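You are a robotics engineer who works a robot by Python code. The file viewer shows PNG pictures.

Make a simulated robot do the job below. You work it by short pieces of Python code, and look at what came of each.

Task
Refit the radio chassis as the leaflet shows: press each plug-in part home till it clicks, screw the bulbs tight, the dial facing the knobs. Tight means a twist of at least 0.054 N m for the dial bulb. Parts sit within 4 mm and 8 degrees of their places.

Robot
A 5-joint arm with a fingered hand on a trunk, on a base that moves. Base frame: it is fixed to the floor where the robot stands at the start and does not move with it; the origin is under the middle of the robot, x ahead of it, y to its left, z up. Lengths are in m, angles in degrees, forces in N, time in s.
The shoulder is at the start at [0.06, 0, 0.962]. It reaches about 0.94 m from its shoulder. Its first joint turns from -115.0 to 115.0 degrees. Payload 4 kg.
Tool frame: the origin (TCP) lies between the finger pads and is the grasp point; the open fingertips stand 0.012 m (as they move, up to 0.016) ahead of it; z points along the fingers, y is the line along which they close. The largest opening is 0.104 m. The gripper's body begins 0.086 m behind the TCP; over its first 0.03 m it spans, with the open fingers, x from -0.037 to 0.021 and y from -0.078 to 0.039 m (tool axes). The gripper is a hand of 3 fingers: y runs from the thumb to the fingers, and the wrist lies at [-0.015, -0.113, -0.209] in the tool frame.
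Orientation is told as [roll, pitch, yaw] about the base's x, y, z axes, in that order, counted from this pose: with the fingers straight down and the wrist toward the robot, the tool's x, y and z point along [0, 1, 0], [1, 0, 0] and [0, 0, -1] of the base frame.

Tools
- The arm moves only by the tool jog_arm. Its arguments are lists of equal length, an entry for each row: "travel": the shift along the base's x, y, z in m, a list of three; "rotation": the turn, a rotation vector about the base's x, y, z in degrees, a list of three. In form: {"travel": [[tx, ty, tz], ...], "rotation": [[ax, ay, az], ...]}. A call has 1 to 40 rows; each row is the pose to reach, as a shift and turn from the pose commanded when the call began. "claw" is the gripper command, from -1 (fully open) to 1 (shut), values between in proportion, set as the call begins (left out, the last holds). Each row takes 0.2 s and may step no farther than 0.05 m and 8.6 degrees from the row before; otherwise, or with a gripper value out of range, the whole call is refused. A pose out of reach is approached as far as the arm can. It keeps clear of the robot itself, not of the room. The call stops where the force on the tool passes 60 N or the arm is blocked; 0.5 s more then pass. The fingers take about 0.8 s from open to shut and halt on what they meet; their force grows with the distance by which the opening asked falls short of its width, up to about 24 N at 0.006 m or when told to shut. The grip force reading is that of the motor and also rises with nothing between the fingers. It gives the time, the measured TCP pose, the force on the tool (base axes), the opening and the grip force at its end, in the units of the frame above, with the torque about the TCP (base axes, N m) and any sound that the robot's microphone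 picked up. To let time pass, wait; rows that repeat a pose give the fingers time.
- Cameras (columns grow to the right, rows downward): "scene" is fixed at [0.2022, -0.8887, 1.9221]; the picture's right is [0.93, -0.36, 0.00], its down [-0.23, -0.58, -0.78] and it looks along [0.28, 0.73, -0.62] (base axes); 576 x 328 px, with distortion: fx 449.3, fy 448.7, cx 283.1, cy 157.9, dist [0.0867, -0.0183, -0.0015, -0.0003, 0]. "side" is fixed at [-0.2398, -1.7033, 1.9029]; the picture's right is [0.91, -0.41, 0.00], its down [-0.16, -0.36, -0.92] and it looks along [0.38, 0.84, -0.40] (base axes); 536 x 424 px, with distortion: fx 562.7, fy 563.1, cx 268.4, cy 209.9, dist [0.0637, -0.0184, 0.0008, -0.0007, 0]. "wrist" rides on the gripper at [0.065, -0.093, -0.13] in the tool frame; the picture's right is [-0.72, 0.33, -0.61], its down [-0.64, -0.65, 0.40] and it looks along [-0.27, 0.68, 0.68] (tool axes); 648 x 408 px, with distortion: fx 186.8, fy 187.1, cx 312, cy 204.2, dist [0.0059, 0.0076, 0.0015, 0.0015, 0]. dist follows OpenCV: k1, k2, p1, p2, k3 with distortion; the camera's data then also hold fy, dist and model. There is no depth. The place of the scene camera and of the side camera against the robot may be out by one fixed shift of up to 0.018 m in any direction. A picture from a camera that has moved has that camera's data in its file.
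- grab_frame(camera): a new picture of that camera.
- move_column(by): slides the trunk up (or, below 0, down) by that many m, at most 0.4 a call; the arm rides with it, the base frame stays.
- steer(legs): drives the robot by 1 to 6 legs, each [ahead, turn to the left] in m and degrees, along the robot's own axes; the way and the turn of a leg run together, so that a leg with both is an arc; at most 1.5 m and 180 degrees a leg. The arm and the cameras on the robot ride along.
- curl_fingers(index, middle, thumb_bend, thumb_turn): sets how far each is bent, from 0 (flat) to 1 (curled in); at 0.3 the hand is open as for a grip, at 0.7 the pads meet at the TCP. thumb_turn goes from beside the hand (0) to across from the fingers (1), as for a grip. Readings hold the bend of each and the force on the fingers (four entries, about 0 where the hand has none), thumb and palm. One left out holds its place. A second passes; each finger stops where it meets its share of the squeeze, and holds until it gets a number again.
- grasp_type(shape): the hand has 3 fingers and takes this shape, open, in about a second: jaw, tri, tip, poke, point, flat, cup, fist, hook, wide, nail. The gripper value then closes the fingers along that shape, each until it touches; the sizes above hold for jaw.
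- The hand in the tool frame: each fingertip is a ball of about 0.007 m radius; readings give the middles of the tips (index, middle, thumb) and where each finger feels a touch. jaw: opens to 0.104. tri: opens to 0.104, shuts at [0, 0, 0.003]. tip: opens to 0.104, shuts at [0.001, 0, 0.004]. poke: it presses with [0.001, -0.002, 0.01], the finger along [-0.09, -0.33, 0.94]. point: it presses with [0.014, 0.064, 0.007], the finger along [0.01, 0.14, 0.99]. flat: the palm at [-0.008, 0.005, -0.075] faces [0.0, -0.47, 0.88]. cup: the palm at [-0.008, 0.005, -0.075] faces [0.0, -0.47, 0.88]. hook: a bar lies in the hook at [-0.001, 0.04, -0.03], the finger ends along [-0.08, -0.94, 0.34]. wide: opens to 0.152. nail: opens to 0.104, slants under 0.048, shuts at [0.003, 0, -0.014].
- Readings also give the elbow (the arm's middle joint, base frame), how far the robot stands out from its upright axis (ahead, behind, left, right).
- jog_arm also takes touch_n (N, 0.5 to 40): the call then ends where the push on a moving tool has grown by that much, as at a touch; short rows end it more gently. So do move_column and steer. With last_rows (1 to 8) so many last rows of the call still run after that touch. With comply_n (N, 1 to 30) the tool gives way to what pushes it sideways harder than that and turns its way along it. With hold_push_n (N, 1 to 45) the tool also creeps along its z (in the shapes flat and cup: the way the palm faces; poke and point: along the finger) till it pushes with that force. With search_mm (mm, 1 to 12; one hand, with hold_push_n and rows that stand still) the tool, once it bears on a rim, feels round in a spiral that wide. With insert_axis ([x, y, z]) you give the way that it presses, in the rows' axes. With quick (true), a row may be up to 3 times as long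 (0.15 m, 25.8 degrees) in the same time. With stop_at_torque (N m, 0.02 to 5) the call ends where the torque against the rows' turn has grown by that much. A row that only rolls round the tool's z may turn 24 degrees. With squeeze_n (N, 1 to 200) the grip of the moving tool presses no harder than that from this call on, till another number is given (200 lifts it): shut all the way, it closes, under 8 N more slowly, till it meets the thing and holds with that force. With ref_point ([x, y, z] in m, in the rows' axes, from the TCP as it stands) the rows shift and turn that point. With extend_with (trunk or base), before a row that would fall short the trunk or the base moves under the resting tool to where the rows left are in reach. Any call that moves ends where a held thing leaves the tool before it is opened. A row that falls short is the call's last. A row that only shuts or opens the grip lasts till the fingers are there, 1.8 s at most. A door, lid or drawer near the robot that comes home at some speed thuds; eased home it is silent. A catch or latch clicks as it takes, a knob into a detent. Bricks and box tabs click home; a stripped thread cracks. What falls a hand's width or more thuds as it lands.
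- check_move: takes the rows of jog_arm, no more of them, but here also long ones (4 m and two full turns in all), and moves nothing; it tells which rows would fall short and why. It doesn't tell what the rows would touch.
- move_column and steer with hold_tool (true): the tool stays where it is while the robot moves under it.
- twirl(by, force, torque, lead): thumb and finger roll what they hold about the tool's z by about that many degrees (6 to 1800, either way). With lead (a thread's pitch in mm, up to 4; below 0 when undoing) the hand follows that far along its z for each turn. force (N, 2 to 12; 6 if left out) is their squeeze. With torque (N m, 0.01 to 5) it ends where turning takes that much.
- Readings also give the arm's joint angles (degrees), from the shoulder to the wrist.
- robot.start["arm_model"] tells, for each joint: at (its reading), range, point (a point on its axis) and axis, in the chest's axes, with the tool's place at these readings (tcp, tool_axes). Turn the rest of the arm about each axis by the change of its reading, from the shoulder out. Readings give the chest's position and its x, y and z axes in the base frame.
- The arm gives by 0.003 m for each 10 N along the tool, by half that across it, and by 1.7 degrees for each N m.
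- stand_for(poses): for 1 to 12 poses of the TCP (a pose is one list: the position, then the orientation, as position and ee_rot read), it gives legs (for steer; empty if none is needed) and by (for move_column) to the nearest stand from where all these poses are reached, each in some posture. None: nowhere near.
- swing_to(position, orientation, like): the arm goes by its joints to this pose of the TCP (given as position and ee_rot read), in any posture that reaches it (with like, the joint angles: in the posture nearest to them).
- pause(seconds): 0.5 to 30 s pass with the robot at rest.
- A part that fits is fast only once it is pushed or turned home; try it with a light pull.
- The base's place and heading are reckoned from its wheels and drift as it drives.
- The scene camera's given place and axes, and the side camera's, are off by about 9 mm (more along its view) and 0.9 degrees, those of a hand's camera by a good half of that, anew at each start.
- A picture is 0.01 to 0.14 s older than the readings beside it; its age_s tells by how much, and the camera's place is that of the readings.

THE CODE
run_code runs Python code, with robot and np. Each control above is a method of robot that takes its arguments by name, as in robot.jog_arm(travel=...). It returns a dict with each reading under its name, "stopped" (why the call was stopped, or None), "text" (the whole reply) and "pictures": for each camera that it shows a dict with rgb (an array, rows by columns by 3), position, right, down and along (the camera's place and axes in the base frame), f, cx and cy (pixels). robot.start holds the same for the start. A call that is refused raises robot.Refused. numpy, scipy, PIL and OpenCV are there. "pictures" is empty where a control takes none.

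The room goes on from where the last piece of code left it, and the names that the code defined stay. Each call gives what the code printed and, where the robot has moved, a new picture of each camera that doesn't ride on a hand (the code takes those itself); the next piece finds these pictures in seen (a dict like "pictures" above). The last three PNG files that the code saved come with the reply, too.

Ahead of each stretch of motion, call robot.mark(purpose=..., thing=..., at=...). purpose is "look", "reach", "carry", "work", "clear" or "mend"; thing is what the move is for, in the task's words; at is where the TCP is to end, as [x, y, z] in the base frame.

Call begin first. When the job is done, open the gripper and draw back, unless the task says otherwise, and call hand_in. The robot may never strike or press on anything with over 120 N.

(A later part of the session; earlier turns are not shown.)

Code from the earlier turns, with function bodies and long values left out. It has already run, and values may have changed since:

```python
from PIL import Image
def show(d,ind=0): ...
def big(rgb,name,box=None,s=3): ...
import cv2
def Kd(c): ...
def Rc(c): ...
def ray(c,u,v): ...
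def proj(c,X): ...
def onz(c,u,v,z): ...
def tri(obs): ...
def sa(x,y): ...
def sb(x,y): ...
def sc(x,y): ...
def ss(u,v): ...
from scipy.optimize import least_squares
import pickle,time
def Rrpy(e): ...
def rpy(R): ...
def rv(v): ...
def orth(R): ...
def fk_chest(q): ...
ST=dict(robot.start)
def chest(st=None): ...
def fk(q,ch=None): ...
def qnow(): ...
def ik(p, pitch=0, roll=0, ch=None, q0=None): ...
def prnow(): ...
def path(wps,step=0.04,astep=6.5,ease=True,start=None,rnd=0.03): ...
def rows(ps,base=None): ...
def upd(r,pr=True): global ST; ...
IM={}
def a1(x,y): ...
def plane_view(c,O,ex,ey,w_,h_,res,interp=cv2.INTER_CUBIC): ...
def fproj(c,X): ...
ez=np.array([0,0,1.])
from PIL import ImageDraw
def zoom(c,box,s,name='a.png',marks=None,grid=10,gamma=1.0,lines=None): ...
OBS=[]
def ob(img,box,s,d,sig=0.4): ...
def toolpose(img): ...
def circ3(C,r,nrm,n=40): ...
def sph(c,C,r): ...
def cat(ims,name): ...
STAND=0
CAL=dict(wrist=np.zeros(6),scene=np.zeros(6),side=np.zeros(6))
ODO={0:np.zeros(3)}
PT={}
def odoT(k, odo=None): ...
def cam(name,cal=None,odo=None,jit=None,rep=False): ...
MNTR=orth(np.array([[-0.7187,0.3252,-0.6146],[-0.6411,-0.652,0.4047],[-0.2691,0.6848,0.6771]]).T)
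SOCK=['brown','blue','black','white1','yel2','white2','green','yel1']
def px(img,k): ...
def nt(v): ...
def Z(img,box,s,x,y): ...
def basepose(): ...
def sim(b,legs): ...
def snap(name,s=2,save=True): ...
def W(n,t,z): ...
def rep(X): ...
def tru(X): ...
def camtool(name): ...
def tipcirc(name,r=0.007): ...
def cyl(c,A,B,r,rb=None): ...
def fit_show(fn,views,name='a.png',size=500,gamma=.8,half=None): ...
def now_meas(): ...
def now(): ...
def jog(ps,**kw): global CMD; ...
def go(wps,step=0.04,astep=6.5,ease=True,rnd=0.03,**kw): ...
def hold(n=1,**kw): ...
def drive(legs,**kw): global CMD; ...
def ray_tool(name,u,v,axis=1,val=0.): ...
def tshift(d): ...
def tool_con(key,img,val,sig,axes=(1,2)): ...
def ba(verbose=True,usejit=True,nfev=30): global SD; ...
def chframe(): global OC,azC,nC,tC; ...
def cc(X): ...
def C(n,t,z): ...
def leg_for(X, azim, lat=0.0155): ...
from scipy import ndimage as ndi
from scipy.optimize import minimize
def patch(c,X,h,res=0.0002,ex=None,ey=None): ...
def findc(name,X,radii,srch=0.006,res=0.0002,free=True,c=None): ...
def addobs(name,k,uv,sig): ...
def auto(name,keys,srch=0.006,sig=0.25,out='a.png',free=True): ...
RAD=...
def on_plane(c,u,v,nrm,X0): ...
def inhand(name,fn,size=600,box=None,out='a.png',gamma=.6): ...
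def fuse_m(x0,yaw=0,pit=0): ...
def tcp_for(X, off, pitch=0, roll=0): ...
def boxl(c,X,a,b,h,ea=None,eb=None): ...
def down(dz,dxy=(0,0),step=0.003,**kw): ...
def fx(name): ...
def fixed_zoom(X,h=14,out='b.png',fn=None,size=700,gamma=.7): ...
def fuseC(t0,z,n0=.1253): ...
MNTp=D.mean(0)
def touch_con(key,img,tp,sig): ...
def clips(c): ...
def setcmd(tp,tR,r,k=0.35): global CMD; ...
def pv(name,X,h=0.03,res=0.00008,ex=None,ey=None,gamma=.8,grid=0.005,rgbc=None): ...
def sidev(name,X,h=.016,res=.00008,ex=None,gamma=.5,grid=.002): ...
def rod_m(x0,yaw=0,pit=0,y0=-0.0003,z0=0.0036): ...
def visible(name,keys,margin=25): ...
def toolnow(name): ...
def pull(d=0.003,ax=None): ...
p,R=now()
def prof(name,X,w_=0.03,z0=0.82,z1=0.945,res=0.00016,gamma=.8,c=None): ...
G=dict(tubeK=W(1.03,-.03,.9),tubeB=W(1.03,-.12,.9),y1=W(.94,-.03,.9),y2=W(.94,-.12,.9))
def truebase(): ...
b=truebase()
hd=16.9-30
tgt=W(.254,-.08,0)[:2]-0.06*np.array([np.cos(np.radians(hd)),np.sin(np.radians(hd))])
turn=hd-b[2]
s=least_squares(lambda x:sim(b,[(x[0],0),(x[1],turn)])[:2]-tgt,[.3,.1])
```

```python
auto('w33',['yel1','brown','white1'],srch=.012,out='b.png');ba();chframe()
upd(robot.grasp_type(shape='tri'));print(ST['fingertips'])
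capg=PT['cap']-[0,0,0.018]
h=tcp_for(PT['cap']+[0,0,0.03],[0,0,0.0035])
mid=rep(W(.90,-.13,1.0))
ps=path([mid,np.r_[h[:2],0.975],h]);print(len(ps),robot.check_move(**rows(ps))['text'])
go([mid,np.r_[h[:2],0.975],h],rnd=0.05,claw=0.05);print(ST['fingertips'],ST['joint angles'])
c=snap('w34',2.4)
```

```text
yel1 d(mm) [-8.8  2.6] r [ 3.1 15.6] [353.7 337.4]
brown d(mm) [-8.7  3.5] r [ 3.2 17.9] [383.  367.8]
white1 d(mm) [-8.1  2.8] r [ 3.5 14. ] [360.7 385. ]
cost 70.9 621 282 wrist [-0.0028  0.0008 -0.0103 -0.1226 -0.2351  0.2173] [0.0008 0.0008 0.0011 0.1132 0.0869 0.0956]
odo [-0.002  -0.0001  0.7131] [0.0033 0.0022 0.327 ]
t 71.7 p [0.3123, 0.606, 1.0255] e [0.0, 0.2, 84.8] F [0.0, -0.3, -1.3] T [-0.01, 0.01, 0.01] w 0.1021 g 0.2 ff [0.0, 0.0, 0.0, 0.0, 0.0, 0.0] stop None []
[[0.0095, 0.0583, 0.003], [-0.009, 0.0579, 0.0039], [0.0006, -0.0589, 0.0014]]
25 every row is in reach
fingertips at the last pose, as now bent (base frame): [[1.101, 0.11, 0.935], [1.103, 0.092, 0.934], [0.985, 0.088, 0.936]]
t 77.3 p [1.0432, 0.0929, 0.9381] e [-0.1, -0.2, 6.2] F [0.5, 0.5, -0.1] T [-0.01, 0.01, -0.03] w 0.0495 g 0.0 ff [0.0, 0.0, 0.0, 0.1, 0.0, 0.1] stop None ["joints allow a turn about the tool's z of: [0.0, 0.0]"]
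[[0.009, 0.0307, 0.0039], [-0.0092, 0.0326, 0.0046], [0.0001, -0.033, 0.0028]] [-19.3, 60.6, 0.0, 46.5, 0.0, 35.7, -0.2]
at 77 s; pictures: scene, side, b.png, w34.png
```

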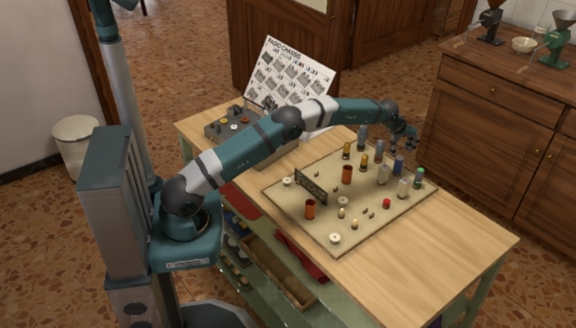

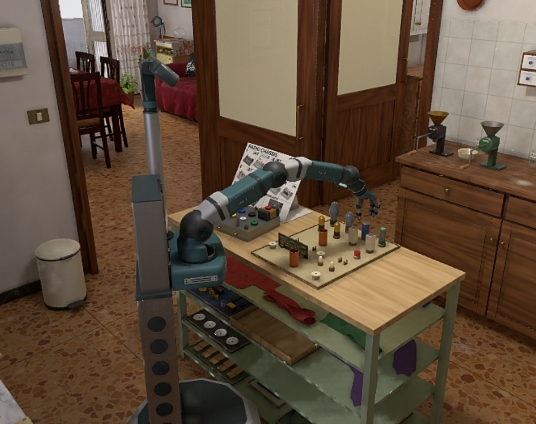

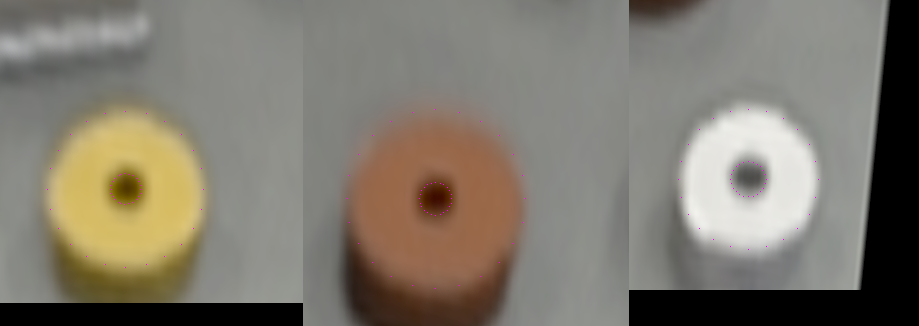

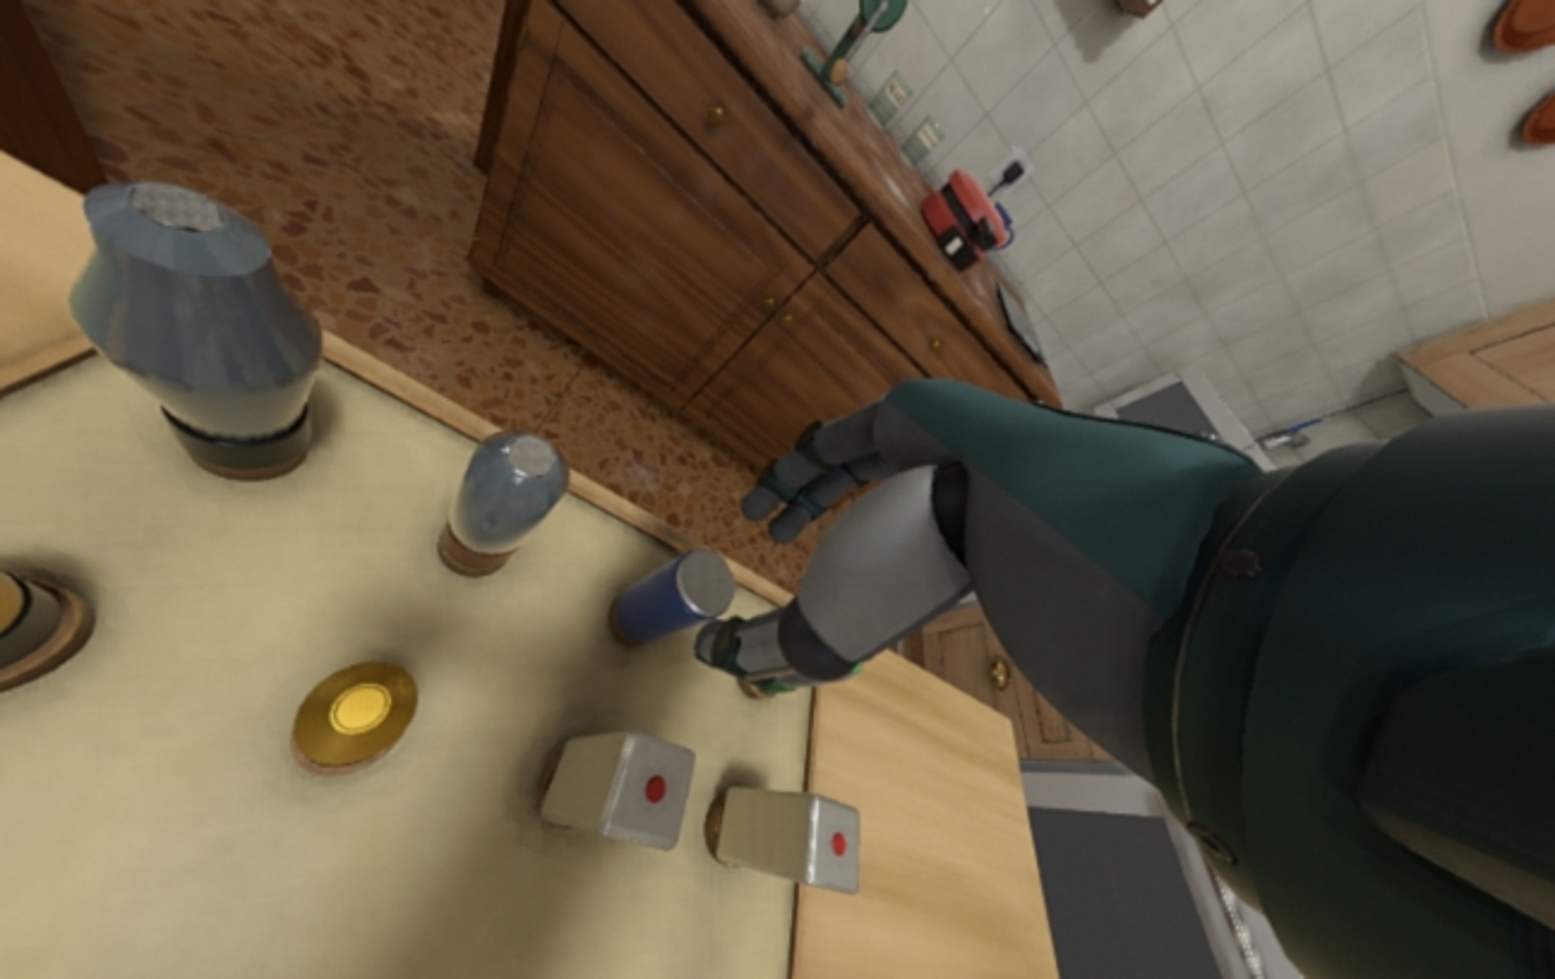

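```python
RAD.update(if1=(.003,),if2=(.003,),cap=(.0145,),tubeK=(.006,),tubeB=(.0075,),y1=(.0055,),y2=(.0055,),eye=(.0095,),redplug=(.011,))
auto('w34',['if1','if2','cap'],srch=.007,out='b.png');ba();chframe()
for k in('cap','if1','if2','eye','redplug'): print(k,nt(PT[k]))
cat([pv('w34',PT[k],.022,.00012) for k in('cap','tubeK','tubeB','y2')],'a.png')
cat([prof('w34',PT[k],res=.0002) for k in('cap','tubeK','tubeB')]+[prof('w3',PT[k],res=.0002) for k in('cap','tubeB')],'c.png')
```

```text
if1 d(mm) [3.7 1. ] r [3.7] [272.7 328.3]
if2 d(mm) [4.2 1.6] r [3.7] [349.  351.3]
cap d(mm) [3.5 1.5] r [15.5] [294.1 242.2]
cost 71.9 633 288 wrist [-0.0028  0.0008 -0.0106 -0.1249 -0.2357  0.1962] [0.0008 0.0008 0.001  0.1053 0.0817 0.0872]
odo [-0.0052  0.0017  0.4619] [0.0013 0.0016 0.1628]
  res side chFRtop [ 0.0146 -1.0034]
cap [ 1.0274 -0.2026  0.9037]
if1 [ 0.9476 -0.2036  0.9061]
if2 [ 0.9481 -0.2941  0.9062]
eye [ 1.0282 -0.2931  0.9078]
redplug [ 0.8672 -0.2942  0.8572]
at 77 s; pictures: b.png, a.png, c.png
```

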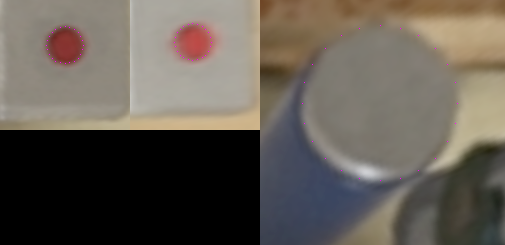

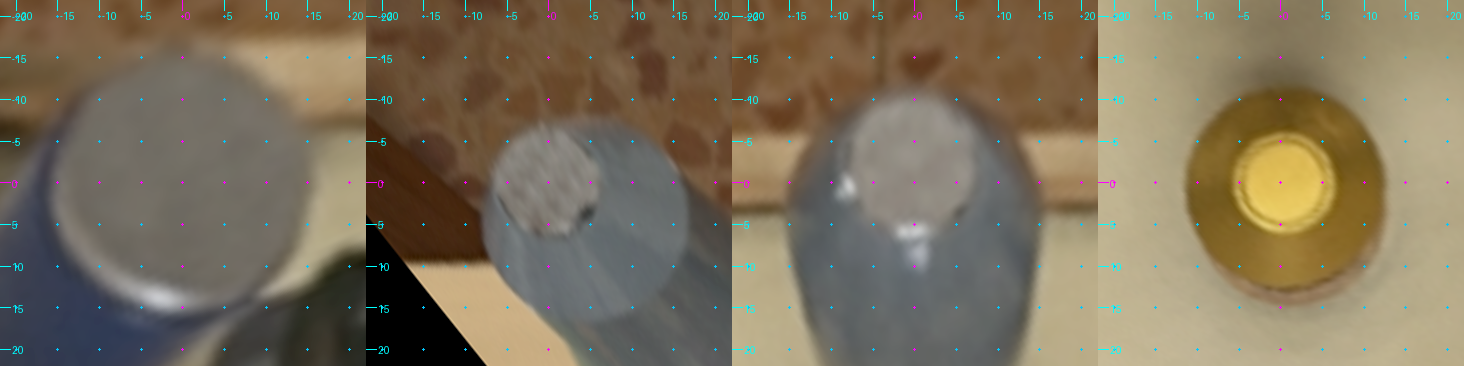

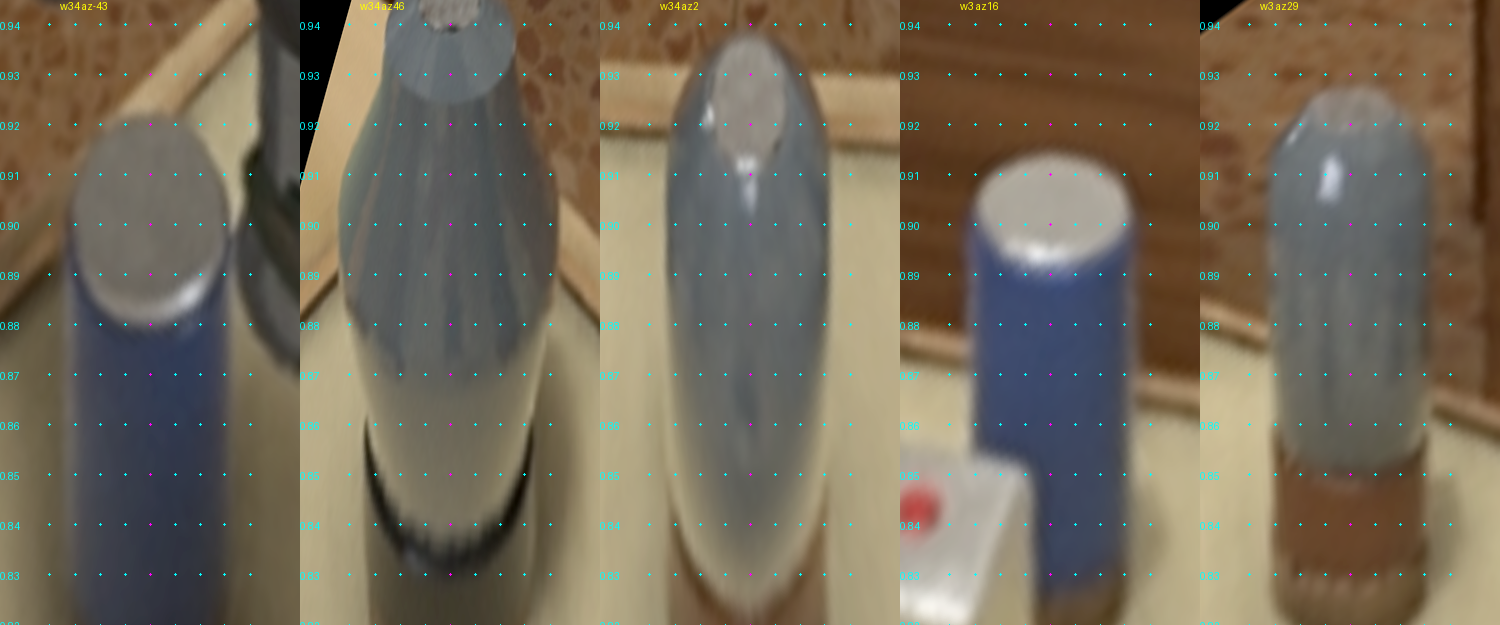

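```python
PT.update(tubeK=W(1.0268,-.0227,.945),tubeB=W(1.027,-.1128,.9243),y1=W(.9468,-.023,.904),y2=W(.9468,-.1133,.904))
GR={}
def pick(key,zg,label,sq=12,off=(0,0.0005,0.0035),claw=None,step=0.016):
    X=np.r_[PT[key][:2],zg];g=tcp_for(X,off)
    robot.mark(purpose='reach',thing=label,at=g.tolist())
    p,R=now();kw={} if claw is None else dict(claw=claw)
    go([p+(g-p)*[1,1,.35],g],step=step,rnd=0.008,**kw)
    r=hold(1,claw=1,squeeze_n=sq);print(ST['fingertips'])
    n='g_'+key;snap(n,save=False);p,R=camtool(n);p=(p+tru(ST['position']))/2
    GR[key]=dict(top=R.T@(PT[key]-p),ztcp=p[2]);print(GR[key])
pick('cap',0.884,'blue capacitor')
def part_m(off,r,zs,tilt=(0,0)):
    # off: axis at the grip (tool x,y); zs: tool z of the two ends
    def fn(c,p,R):
        A=[p+R@np.array([off[0]+np.radians(tilt[0])*(z-.0035),off[1]+np.radians(tilt[1])*(z-.0035),z]) for z in zs];return cyl(c,A[0],A[1],r)
    return fn
zt_=GR['cap']['ztcp']
i1=inhand('g_cap',part_m((0,.0005),.016,(zt_-.9037,zt_-.836)),700,(250,190,360,300),None)
p,R=now()
robot.mark(purpose='carry',thing='blue capacitor',at=rep(PT['blue']+[0,0,.052]).tolist())
go([p+[0,0,.03]],step=0.015);print(ST['fingertips'])
snap('w35',save=False)
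i2=inhand('w35',part_m((0,.0005),.016,(zt_-.9037,zt_-.836)),700,(250,190,360,300),None);cat([i1,i2],'a.png')
```

```text
t 78.7 p [1.0465, 0.0958, 0.888] e [0.0, -0.1, 6.3] F [0.3, 0.3, -0.1] T [0.0, 0.01, 0.03] w 0.0495 g 0.0 ff [0.0, 0.0, 0.0, 0.1, 0.0, 0.0] stop None ["joints allow a turn about the tool's z of: [0.0, 0.0]"]
t 80.4 p [1.0464, 0.0958, 0.8882] e [0.0, -0.1, 6.3] F [0.6, -0.2, 0.4] T [0.03, -0.06, 0.0] w 0.0235 g 11.9 ff [5.7, 5.6, 0.0, 0.1, 11.3, 0.0] stop None ['mean force: [0.15, 0.0, 0.12]', 'touch: [[0.007, 0.0132, 0.0041], [-0.0057, 0.0157, 0.0038], [0.0002, -0.0165, 0.0036]]', "joints allow a turn about the tool's z of: [0.0, 0.0]"]
[[0.0099, 0.0175, 0.0038], [-0.008, 0.0187, 0.0044], [0.0002, -0.0214, 0.0039]]
{'top': array([ 0.0002,  0.0012, -0.0157]), 'ztcp': np.float64(0.8879354399254304)}
t 81.6 p [1.0464, 0.0957, 0.9167] e [0.0, 0.0, 6.4] F [0.0, 0.0, -1.5] T [-0.02, -0.02, 0.0] w 0.0239 g 12.0 ff [5.7, 5.0, 0.0, 0.0, 11.4, 0.0] stop None ['touch: [[0.0072, 0.0121, 0.0036], [-0.0075, 0.0151, 0.0042], [0.0002, -0.0171, 0.0026]]', "joints allow a turn about the tool's z of: [0.0, 0.0]"]
[[0.0099, 0.0175, 0.0038], [-0.0092, 0.0188, 0.0044], [0.0002, -0.0214, 0.0039]]
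at 82 s; pictures: scene, side, a.png
```

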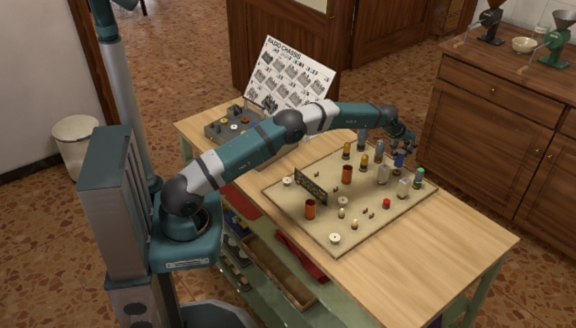

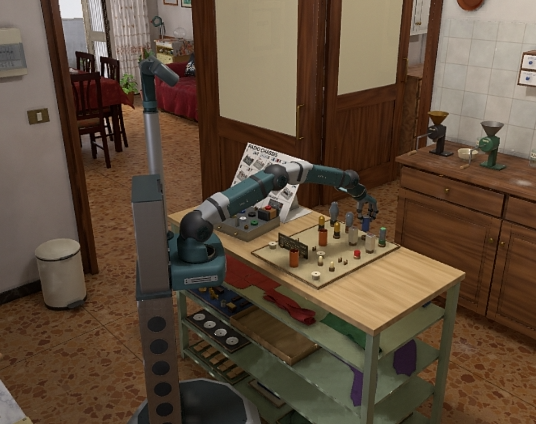

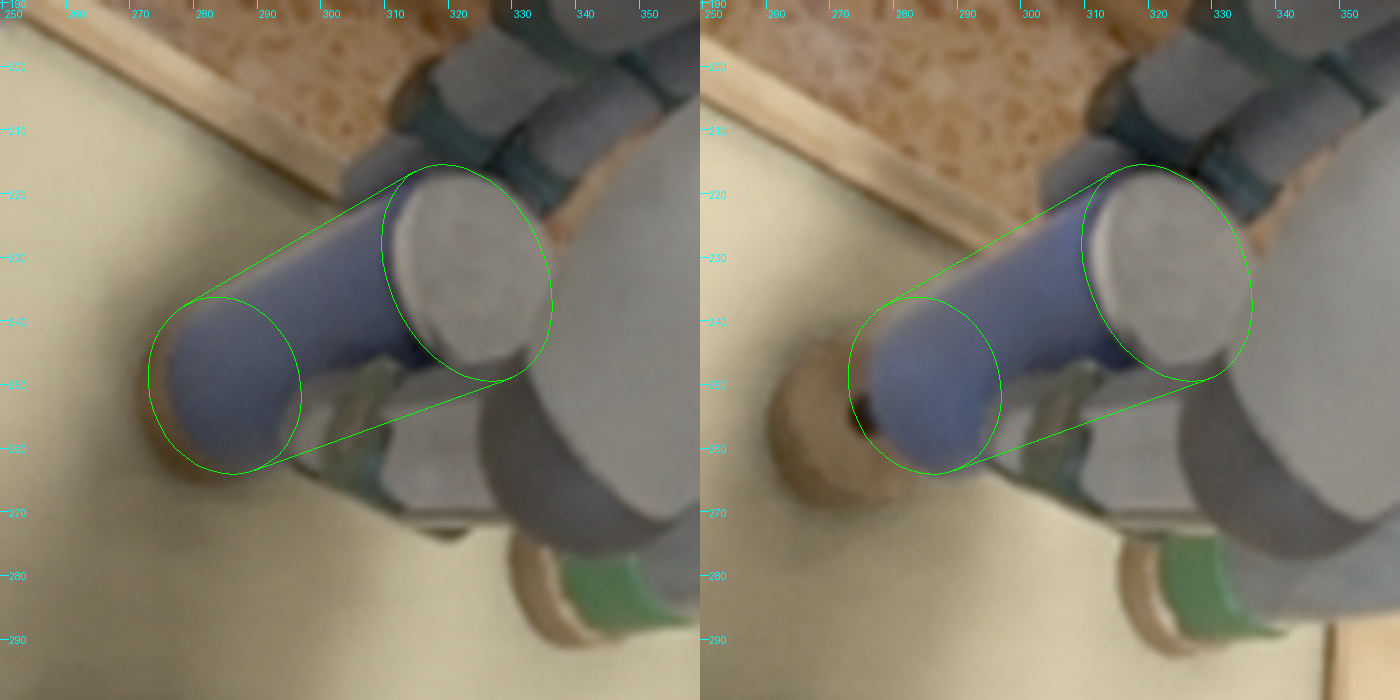

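```python
def grad_imgs(rgb,up=4):
    f=cv2.resize(np.sqrt(rgb.astype(np.float32)+4),None,fx=up,fy=up,interpolation=cv2.INTER_CUBIC);f=cv2.GaussianBlur(f,(0,0),up*.45)
    return np.gradient(f,axis=1),np.gradient(f,axis=0),up
def contour_score(G,L,wt=None):
    gx,gy,up=G;S=0
    for P_ in L:
        T=np.gradient(P_,axis=0);N=np.c_[T[:,1],-T[:,0]];N/=np.linalg.norm(N,axis=1)[:,None]+1e-9
        co=[(P_[:,1]+.5)*up-.5,(P_[:,0]+.5)*up-.5]
        g=np.stack([ndi.map_coordinates(gx[...,k],co,order=1)*N[:,0]+ndi.map_coordinates(gy[...,k],co,order=1)*N[:,1] for k in range(3)],-1)
        S+=np.sqrt(np.linalg.norm(g,axis=1)).sum()
    return S
def toolcam(name):
    c=dict(IM[name]);R=MNTR@rv(CAL['wrist'][3:]);c.update(position=MNTp+MNTR@CAL['wrist'][:3],right=R[:,0],down=R[:,1],along=R[:,2]);return c
def bottom_contour(c,B,a,r,hside,n=30,skip=0):
    # outline of the foot of a cylinder (centre B, axis a pointing up the part) and of its two sides for hside
    v=c['position']-B;v=v-a*(v@a);d=np.linalg.norm(v);v/=d;s=np.cross(a,v);ph=np.arccos(r/d)
    th=np.linspace(-ph,ph,n);arc=B+r*(np.cos(th)[:,None]*v+np.sin(th)[:,None]*s)
    L=[fproj(c,arc)]
    for e,hs in zip((arc[0],arc[-1]),hside):
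        if hs>0: L.append(fproj(c,e+np.linspace(0,hs,max(3,int(hs/0.002)))[:,None]*a))
    return L
def fit_foot(name,zb,r,x0=(0,0),grip=(0,0),hside=(.012,.04),out=None,size=600,freer=False):
    c=toolcam(name);G=grad_imgs(c['rgb']);g=np.array([grip[0],grip[1],.0035])
    def L(x):
        B=np.array([x[0],x[1],zb]);a=g-B;a/=np.linalg.norm(a);return bottom_contour(c,B,a,x[2] if freer else r,hside)
    best=max(((contour_score(G,L([x0[0]+i,x0[1]+j,r])),x0[0]+i,x0[1]+j) for i in np.arange(-.003,.0031,.0005) for j in np.arange(-.003,.0031,.0005)))
    y0=np.array([best[1],best[2],r])*1000
    s=minimize(lambda x:-contour_score(G,L(x/1000)),y0,method='Nelder-Mead',options=dict(xatol=.02,initial_simplex=np.vstack([y0,y0+np.eye(3)*.4])));x=s.x/1000
    Ls=L(x);m=np.vstack(Ls).mean(0).astype(int)
    I=zoom(c,(m[0]-35,m[1]-35,m[0]+35,m[1]+35),size/70,out,lines=Ls,gamma=.65)
    return x,I
zb=zt_-.840
x1,i1=fit_foot('g_cap',zb,.0158,hside=(.04,.004));x2,i2=fit_foot('w35',zb,.0158,hside=(.04,.004));print(x1,x2);cat([i1,i2],'a.png')
```

```text
[-0.0008  0.0012  0.016 ] [-0.0028 -0.      0.0158]
at 82 s; pictures: a.png
```

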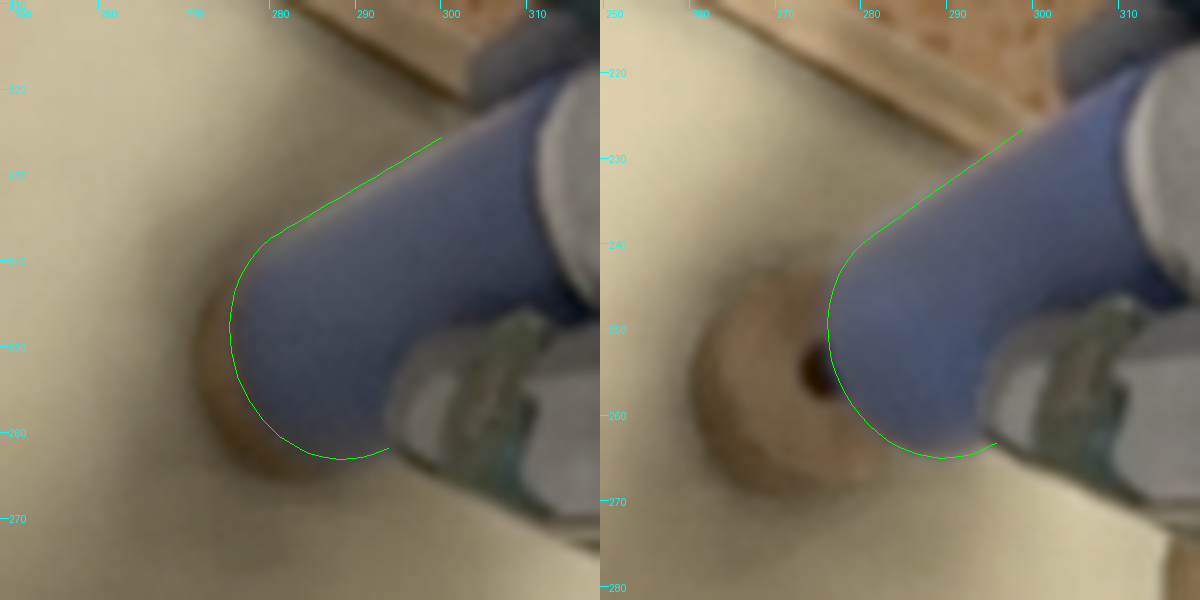

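```python
def carry_to(sock,foot,zb,label,zc=1.0,hov=0.024,via=None):
    off=np.r_[foot[:2],zb];h=tcp_for(PT[sock]+[0,0,hov],off);p,R=now()
    robot.mark(purpose='carry',thing=label,at=tcp_for(PT[sock],off).tolist())
    d=(h-p)*[1,1,0];d/=np.linalg.norm(d)
    wp=[np.r_[p[:2]+d[:2]*.004,zc]]+([np.r_[rep(v)[:2],zc] for v in via] if via else [])+[np.r_[h[:2],zc],h]
    go(wp,rnd=0.03)
foot=np.array([-0.0016,0.0002])
carry_to('blue',foot,zb,'blue capacitor',zc=1.005)
snap('w36',2.4)
```

```text
t 85.9 p [0.6413, 0.5064, 0.9536] e [0.2, 0.2, 52.4] F [0.0, -0.1, -0.9] T [-0.03, 0.0, -0.05] w 0.0239 g 12.3 ff [6.6, 5.2, 0.0, 0.0, 11.3, 0.1] stop None ['touch: [[0.0072, 0.0126, 0.0032], [-0.0069, 0.0148, 0.0037], [-0.0006, -0.0167, 0.0023]]', "joints allow a turn about the tool's z of: [0.0, 0.0]"]
at 86 s; pictures: scene, side, w36.png
```

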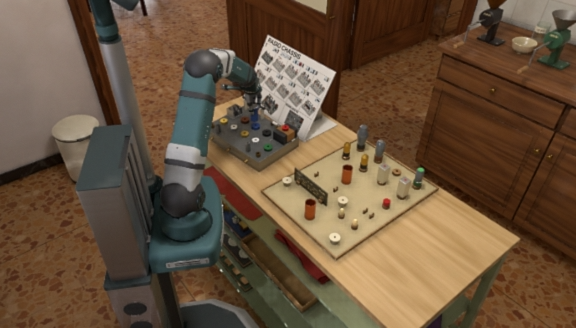

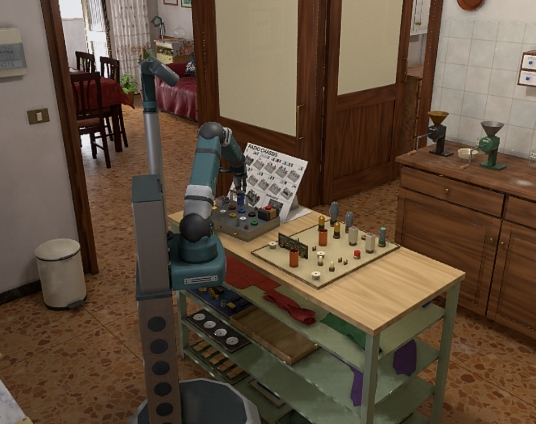

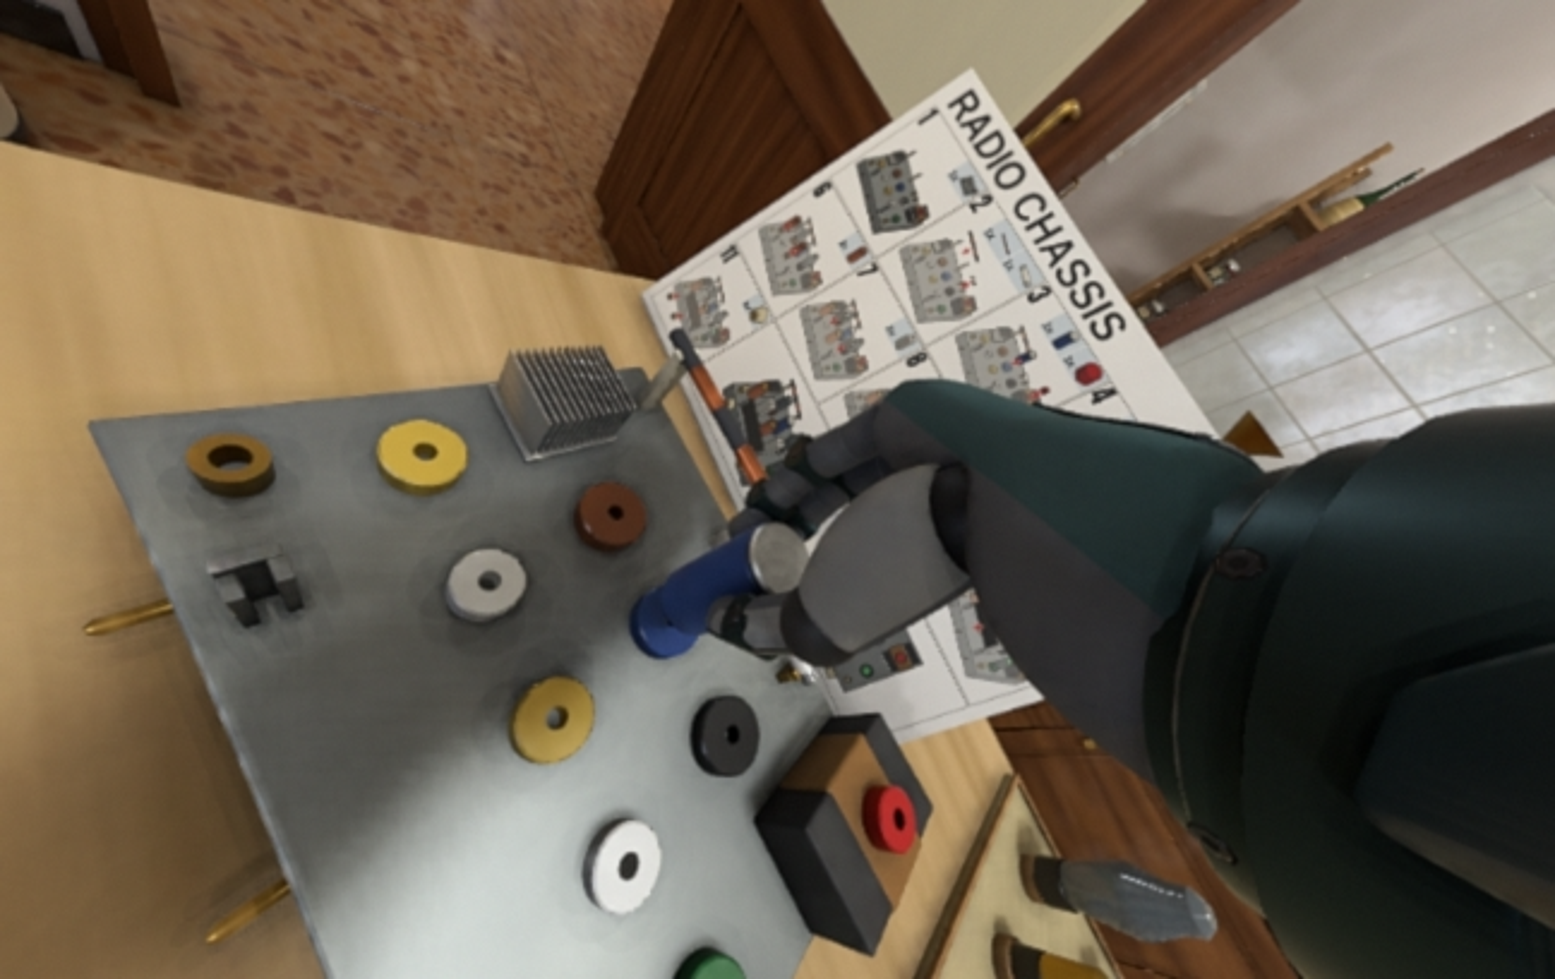

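```python
RAD['red']=(.004,.013);RAD['bh1']=RAD['bh2']=(.0048,.0092)
auto('w36',['brown','black','white1','yel2','white2','yel1','red','bh1'],srch=.003,out='b.png');ba();chframe();deck=PT['chFRtop'][2]
def locate(name):
    O=[o for o in OBS if o[0]==name and o[1] in PT];X=np.array([PT[o[1]] for o in O]);uv=np.array([o[2:4] for o in O]);sg=np.array([o[4] for o in O])[:,None]
    def f(j): return np.r_[((fproj(cam(name,jit={name:j}),X)-uv)/sg).ravel(),j/([.0012]*3+[.12]*3)]
    s=least_squares(f,np.zeros(6),loss='soft_l1',f_scale=2,x_scale=[.001]*3+[.1]*3);c=cam(name,jit={name:s.x})
    d=CAL['wrist'];Rn=Rc(c)@rv(d[3:]).T;pn=c['position']-Rn@d[:3];R=Rn@MNTR.T;return pn-R@MNTp,R
p,R=locate('w36');x,I=fit_foot('w36',zb,.0158,x0=foot,hside=(.04,.004),out='a.png');print(x,R.T@(PT['blue']-p))
```

```text
brown d(mm) [ 0.5 -0.9] r [ 3.6 18.3] [256.1 213.2]
black d(mm) [ 0.3 -1. ] r [ 3.4 17.7] [304.8 305.6]
white1 d(mm) [ 0.6 -0.9] r [ 4.  13.9] [203.6 241.6]
yel2 d(mm) [ 0.6 -0.9] r [ 4.  15.5] [231.8 298.8]
white2 d(mm) [ 0.6 -1. ] r [ 3.9 13.6] [261.4 360.3]
yel1 d(mm) [ 0.3 -0.8] r [ 3.9 15.5] [176.7 187.9]
red d(mm) [ 0.2 -0.7] r [ 3.7 13.2] [374.  340.8]
bh1 d(mm) [ 0.7 -1.1] r [4.6 8.9] [ 95.7 190.3]
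cost 74.3 655 294 wrist [-0.0029  0.0006 -0.0105 -0.1614 -0.2356  0.2029] [0.0008 0.0007 0.001  0.0983 0.0784 0.0774]
odo [-0.0059  0.0025  0.4196] [0.001  0.0011 0.1066]
[-0.0015  0.0004  0.0157] [-0.0051 -0.0015  0.0721]
at 86 s; pictures: b.png, a.png
```

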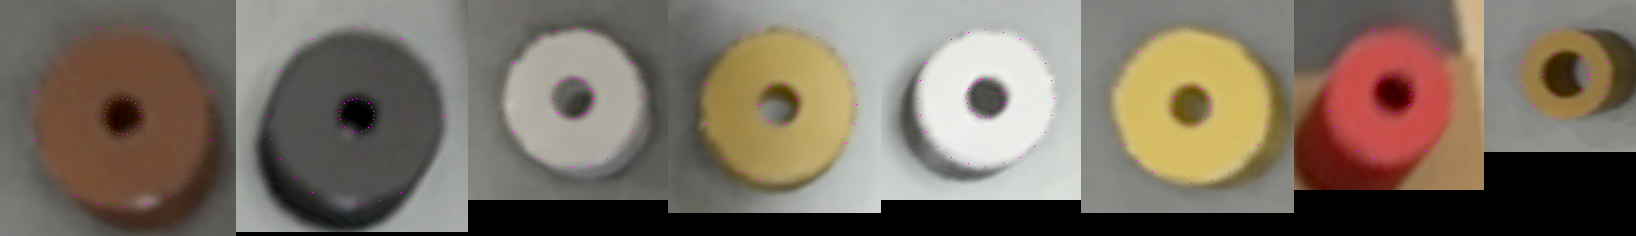

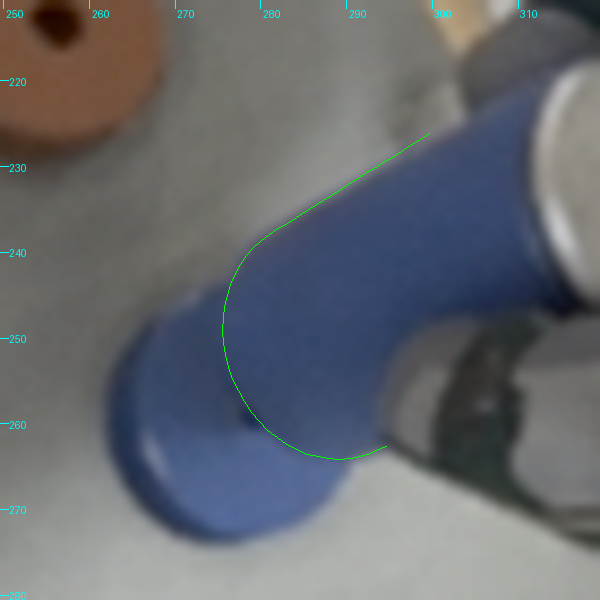

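```python
def insert(name,sock,foot,zb,label,touch=6,extra=0.004,pin=0.014):
    p,R=locate(name);S=R.T@(PT[sock]-p);gap=S[2]-zb;err=R@np.r_[S[:2]-foot[:2],0];err[2]=0
    Q,_=odoT(STAND);err=Q.T@err;print('err',err,'gap',gap)
    p0,R0_=now();robot.mark(purpose='work',thing=label,at=(p0+err-[0,0,gap]).tolist())
    Ra=fk(ik(p0)[0])[1];Rb=fk(ik(p0+err)[0])[1]@Ra.T@R0_
    free=max(0,gap-pin-0.003)
    ps=[(p0+err*.6-[0,0,free*.3],Rb),(p0+err-[0,0,free*.65],Rb),(p0+err-[0,0,free],Rb)]
    n=int(np.ceil((gap+extra-free)/0.0035))
    ps+=[(p0+err-[0,0,free+(gap+extra-free)*i/n],Rb) for i in range(1,n+1)]
    r=jog(ps,touch_n=touch);print('foot above socket',r['position'][2]-zb-PT[sock][2],ST['fingertips']);return r
r=insert('w36','blue',x,zb,'blue capacitor')
snap('w37',save=False);zoom(cam('w37'),(250,190,360,300),7,'a.png',gamma=.65);
```

```text
err [ 0.0017 -0.0037  0.    ] gap 0.024211198768957415
t 88.5 p [0.6437, 0.5015, 0.9279] e [0.0, 0.3, 52.3] F [-1.5, 3.3, 1.1] T [-0.01, 0.04, -0.05] w 0.0248 g 12.0 ff [8.6, 6.6, 0.0, 0.1, 11.3, 0.1] stop stopped in row 9: the force on the tool changed by as much as was asked; the commanded pose now lies on the row's line, as far along as the tool got ['touch: [[0.0074, 0.0132, 0.0045], [-0.0062, 0.0143, 0.003], [0.0011, -0.0175, 0.0031]]', "joints allow a turn about the tool's z of: [0.0, 0.0]", 'heard: snap', "stopped in row 9: the force on the tool changed by as much as was asked; the commanded pose now lies on the row's line, as far along as the tool got"]
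foot above socket -0.00123295967544923 [[0.0095, 0.0171, 0.0035], [-0.0072, 0.0191, 0.0036], [0.0026, -0.0216, 0.0024]]
at 88 s; pictures: scene, side, a.png
```

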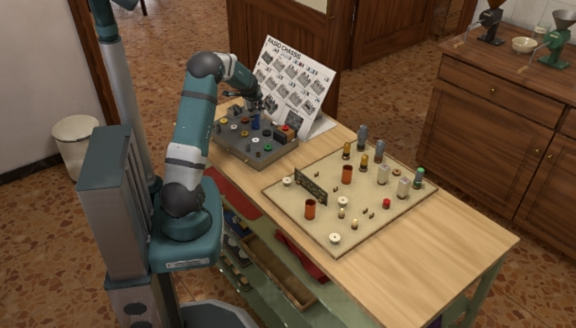

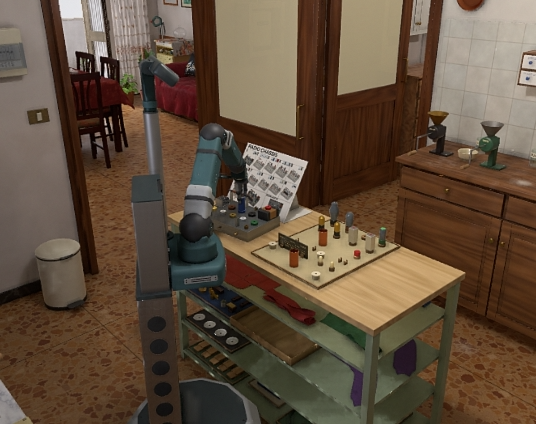

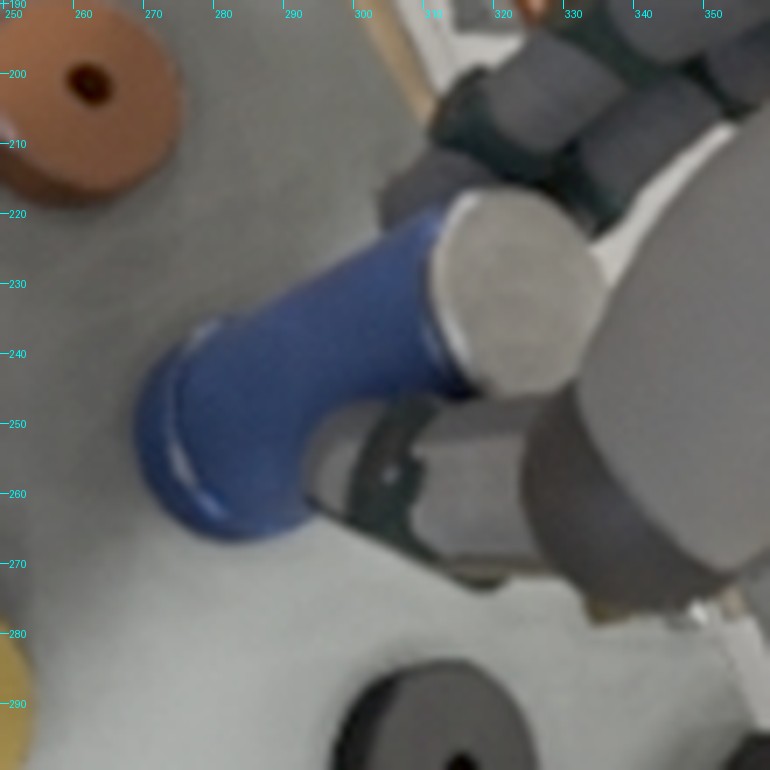

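```python
def release_and_hover(label,claw,nxt,nlabel,zh,zc=1.0,nclaw=None,off=(0,0.0005,0.0035),via=None):
    p,R=now();robot.mark(purpose='clear',thing=label,at=[p[0],p[1],zc])
    hold(1,claw=claw)
    h=tcp_for(np.r_[PT[nxt][:2],zh],off);p,R=now()
    robot.mark(purpose='reach',thing=nlabel,at=h.tolist())
    go([np.r_[p[:2],zc]]+([np.r_[rep(v)[:2],zc] for v in via] if via else [])+[np.r_[h[:2],min(zc,zh+0.05)],h],rnd=0.025)
r=pull(0.002)
assert r['mean force'][2]<-1.5
release_and_hover('blue capacitor',0.2,'redplug','red plug',0.885,zc=0.995)
snap('w38',save=False);auto('w38',['redplug','if1'],srch=.003,out='b.png');big(IM['w38']['rgb'],'a.png',None,2)
```

```text
t 89.3 p [0.6438, 0.5013, 0.9282] e [-0.1, 0.4, 52.2] F [-1.5, 4.5, -2.4] T [0.01, 0.02, -0.04] w 0.0248 g 11.5 ff [9.0, 6.2, 0.0, 0.0, 10.5, 0.0] stop None ['mean force: [-2.11, 3.96, -2.71]', 'touch: [[0.0066, 0.013, 0.0038], [-0.0056, 0.0158, 0.0034], [0.001, -0.0171, 0.0028]]', "joints allow a turn about the tool's z of: [0.0, 0.0]"]
t 90.8 p [0.644, 0.5026, 0.9292] e [0.0, 0.2, 52.2] F [0.2, -0.1, -0.1] T [-0.01, -0.01, 0.01] w 0.042 g 0.0 ff [0.1, 0.0, 0.0, 0.1, 0.0, 0.0] stop None ['mean force: [-0.16, 1.56, -0.18]', "joints allow a turn about the tool's z of: [0.0, 0.0]"]
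t 95.0 p [0.9202, -0.0374, 0.8904] e [0.1, -0.1, -4.6] F [-0.6, 0.4, 0.5] T [-0.03, -0.02, 0.02] w 0.0418 g 0.1 ff [0.0, 0.1, 0.0, 0.0, 0.0, 0.0] stop None ["joints allow a turn about the tool's z of: [0.0, 0.0]"]
redplug d(mm) [1.6 0.6] r [11.5] [293.9 245.3]
if1 d(mm) [ 0.8 -0.3] r [3.7] [247.9 121.5]
at 95 s; pictures: scene, side, b.png, a.png
```

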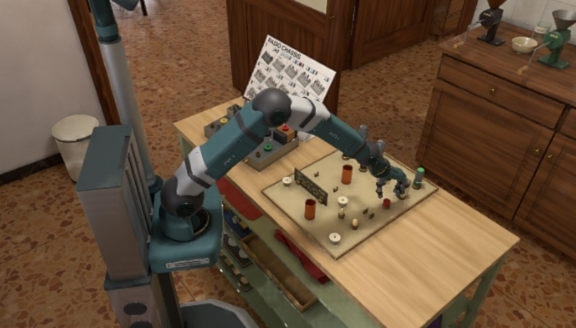

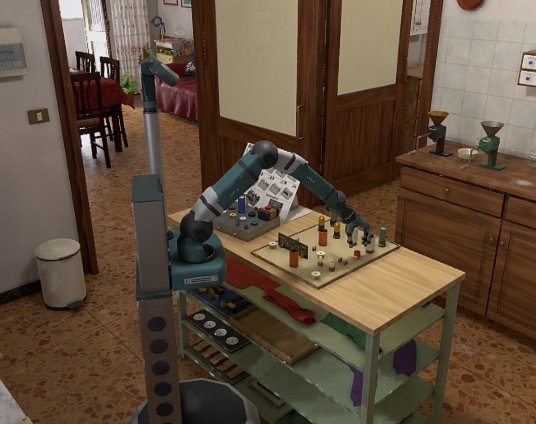

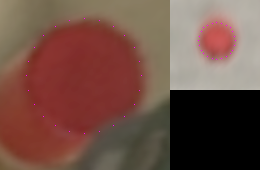

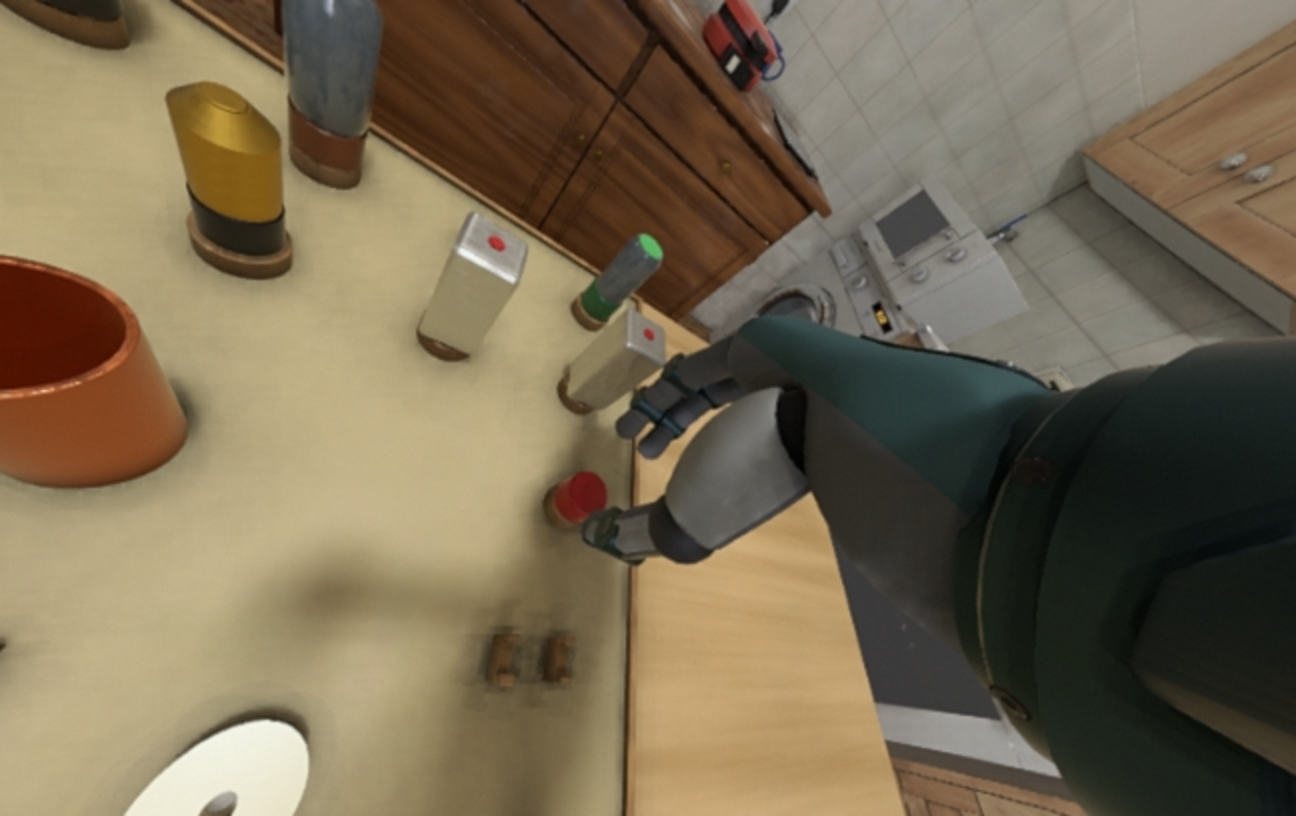

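```python
auto('w38',['if2','eye'],srch=.003,out=None);t0=time.time();ba();chframe();print(time.time()-t0,nt(PT['redplug']))
def pick(key,zg,label,img,sq=12,off=(0,0.0005,0.0035),claw=None,step=0.016):
    X=np.r_[PT[key][:2],zg];pm,Rm=locate(img);Q,_=odoT(STAND);p,R=now()
    g=p+Q.T@(X-Rm@np.array(off)-pm);print('corr',g-tcp_for(X,off))
    robot.mark(purpose='reach',thing=label,at=g.tolist())
    kw={} if claw is None else dict(claw=claw)
    go([p+(g-p)*[1,1,.35],g],step=step,rnd=0.008,**kw)
    r=hold(1,claw=1,squeeze_n=sq);print(ST['fingertips'])
    n='g_'+key;snap(n,save=False);p,R=camtool(n);p=(p+tru(ST['position']))/2
    GR[key]=dict(top=R.T@(PT[key]-p),ztcp=p[2]);print(GR[key])
pick('redplug',0.8508,'red plug','w38',sq=10)
zb=GR['redplug']['ztcp']-.840
p,R=now();robot.mark(purpose='carry',thing='red plug',at=rep(PT['red']+[0,0,zb]).tolist())
go([p+[0,0,.03]],step=0.015);print(ST['fingertips'])
snap('w39',save=False)
fn=part_m((0,.0005),.0115,(zb-.0175,zb))
cat([inhand(n,fn,700,(280,205,345,270),None) for n in('g_redplug','w39')],'a.png')
```

```text
if2 d(mm) [0.6 0.3] r [3.5] [324.  166.9]
eye d(mm) [ 1.1 -0.2] r [10.8] [325.2 122.7]
cost 76.8 669 300 wrist [-0.0029  0.0008 -0.0108 -0.1272 -0.254   0.1752] [0.0007 0.0007 0.001  0.0942 0.0763 0.0737]
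odo [-0.0064  0.0029  0.3924] [0.0009 0.001  0.1011]
2.4289159774780273 [ 0.8675 -0.2936  0.857 ]
corr [-0.0011  0.0001 -0.0012]
t 96.2 p [0.9211, -0.0364, 0.8544] e [0.1, -0.1, -4.6] F [0.8, -0.5, 0.0] T [-0.01, 0.02, -0.02] w 0.0418 g 0.0 ff [0.0, 0.0, 0.0, 0.0, 0.1, 0.0] stop None ["joints allow a turn about the tool's z of: [0.0, 0.0]"]
t 97.8 p [0.921, -0.0364, 0.8549] e [0.1, -0.2, -4.6] F [1.2, -0.2, 0.4] T [-0.02, 0.0, 0.01] w 0.0186 g 9.9 ff [4.1, 4.7, 0.1, 0.0, 8.4, 0.1] stop None ['mean force: [0.17, -0.06, 0.2]', 'touch: [[0.0059, 0.0098, 0.0041], [-0.0072, 0.0104, 0.0023], [0.0002, -0.0121, 0.003]]', "joints allow a turn about the tool's z of: [0.0, 0.0]"]
[[0.0092, 0.0145, 0.0041], [-0.0084, 0.0153, 0.0029], [0.0, -0.0178, 0.0031]]
{'top': array([-0.0001,  0.0017, -0.0023]), 'ztcp': np.float64(0.8546067288189304)}
t 98.9 p [0.9203, -0.0366, 0.8839] e [0.2, -0.2, -4.6] F [-0.1, -0.1, -0.7] T [0.0, 0.0, 0.01] w 0.0181 g 9.8 ff [4.4, 4.8, 0.0, 0.1, 8.7, 0.0] stop None ['touch: [[0.0062, 0.0101, 0.004], [-0.006, 0.0098, 0.004], [0.0011, -0.0116, 0.0029]]', "joints allow a turn about the tool's z of: [0.0, 0.0]"]
[[0.0092, 0.0145, 0.0041], [-0.0091, 0.0149, 0.0038], [0.0, -0.0178, 0.0031]]
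at 99 s; pictures: scene, side, a.png
```

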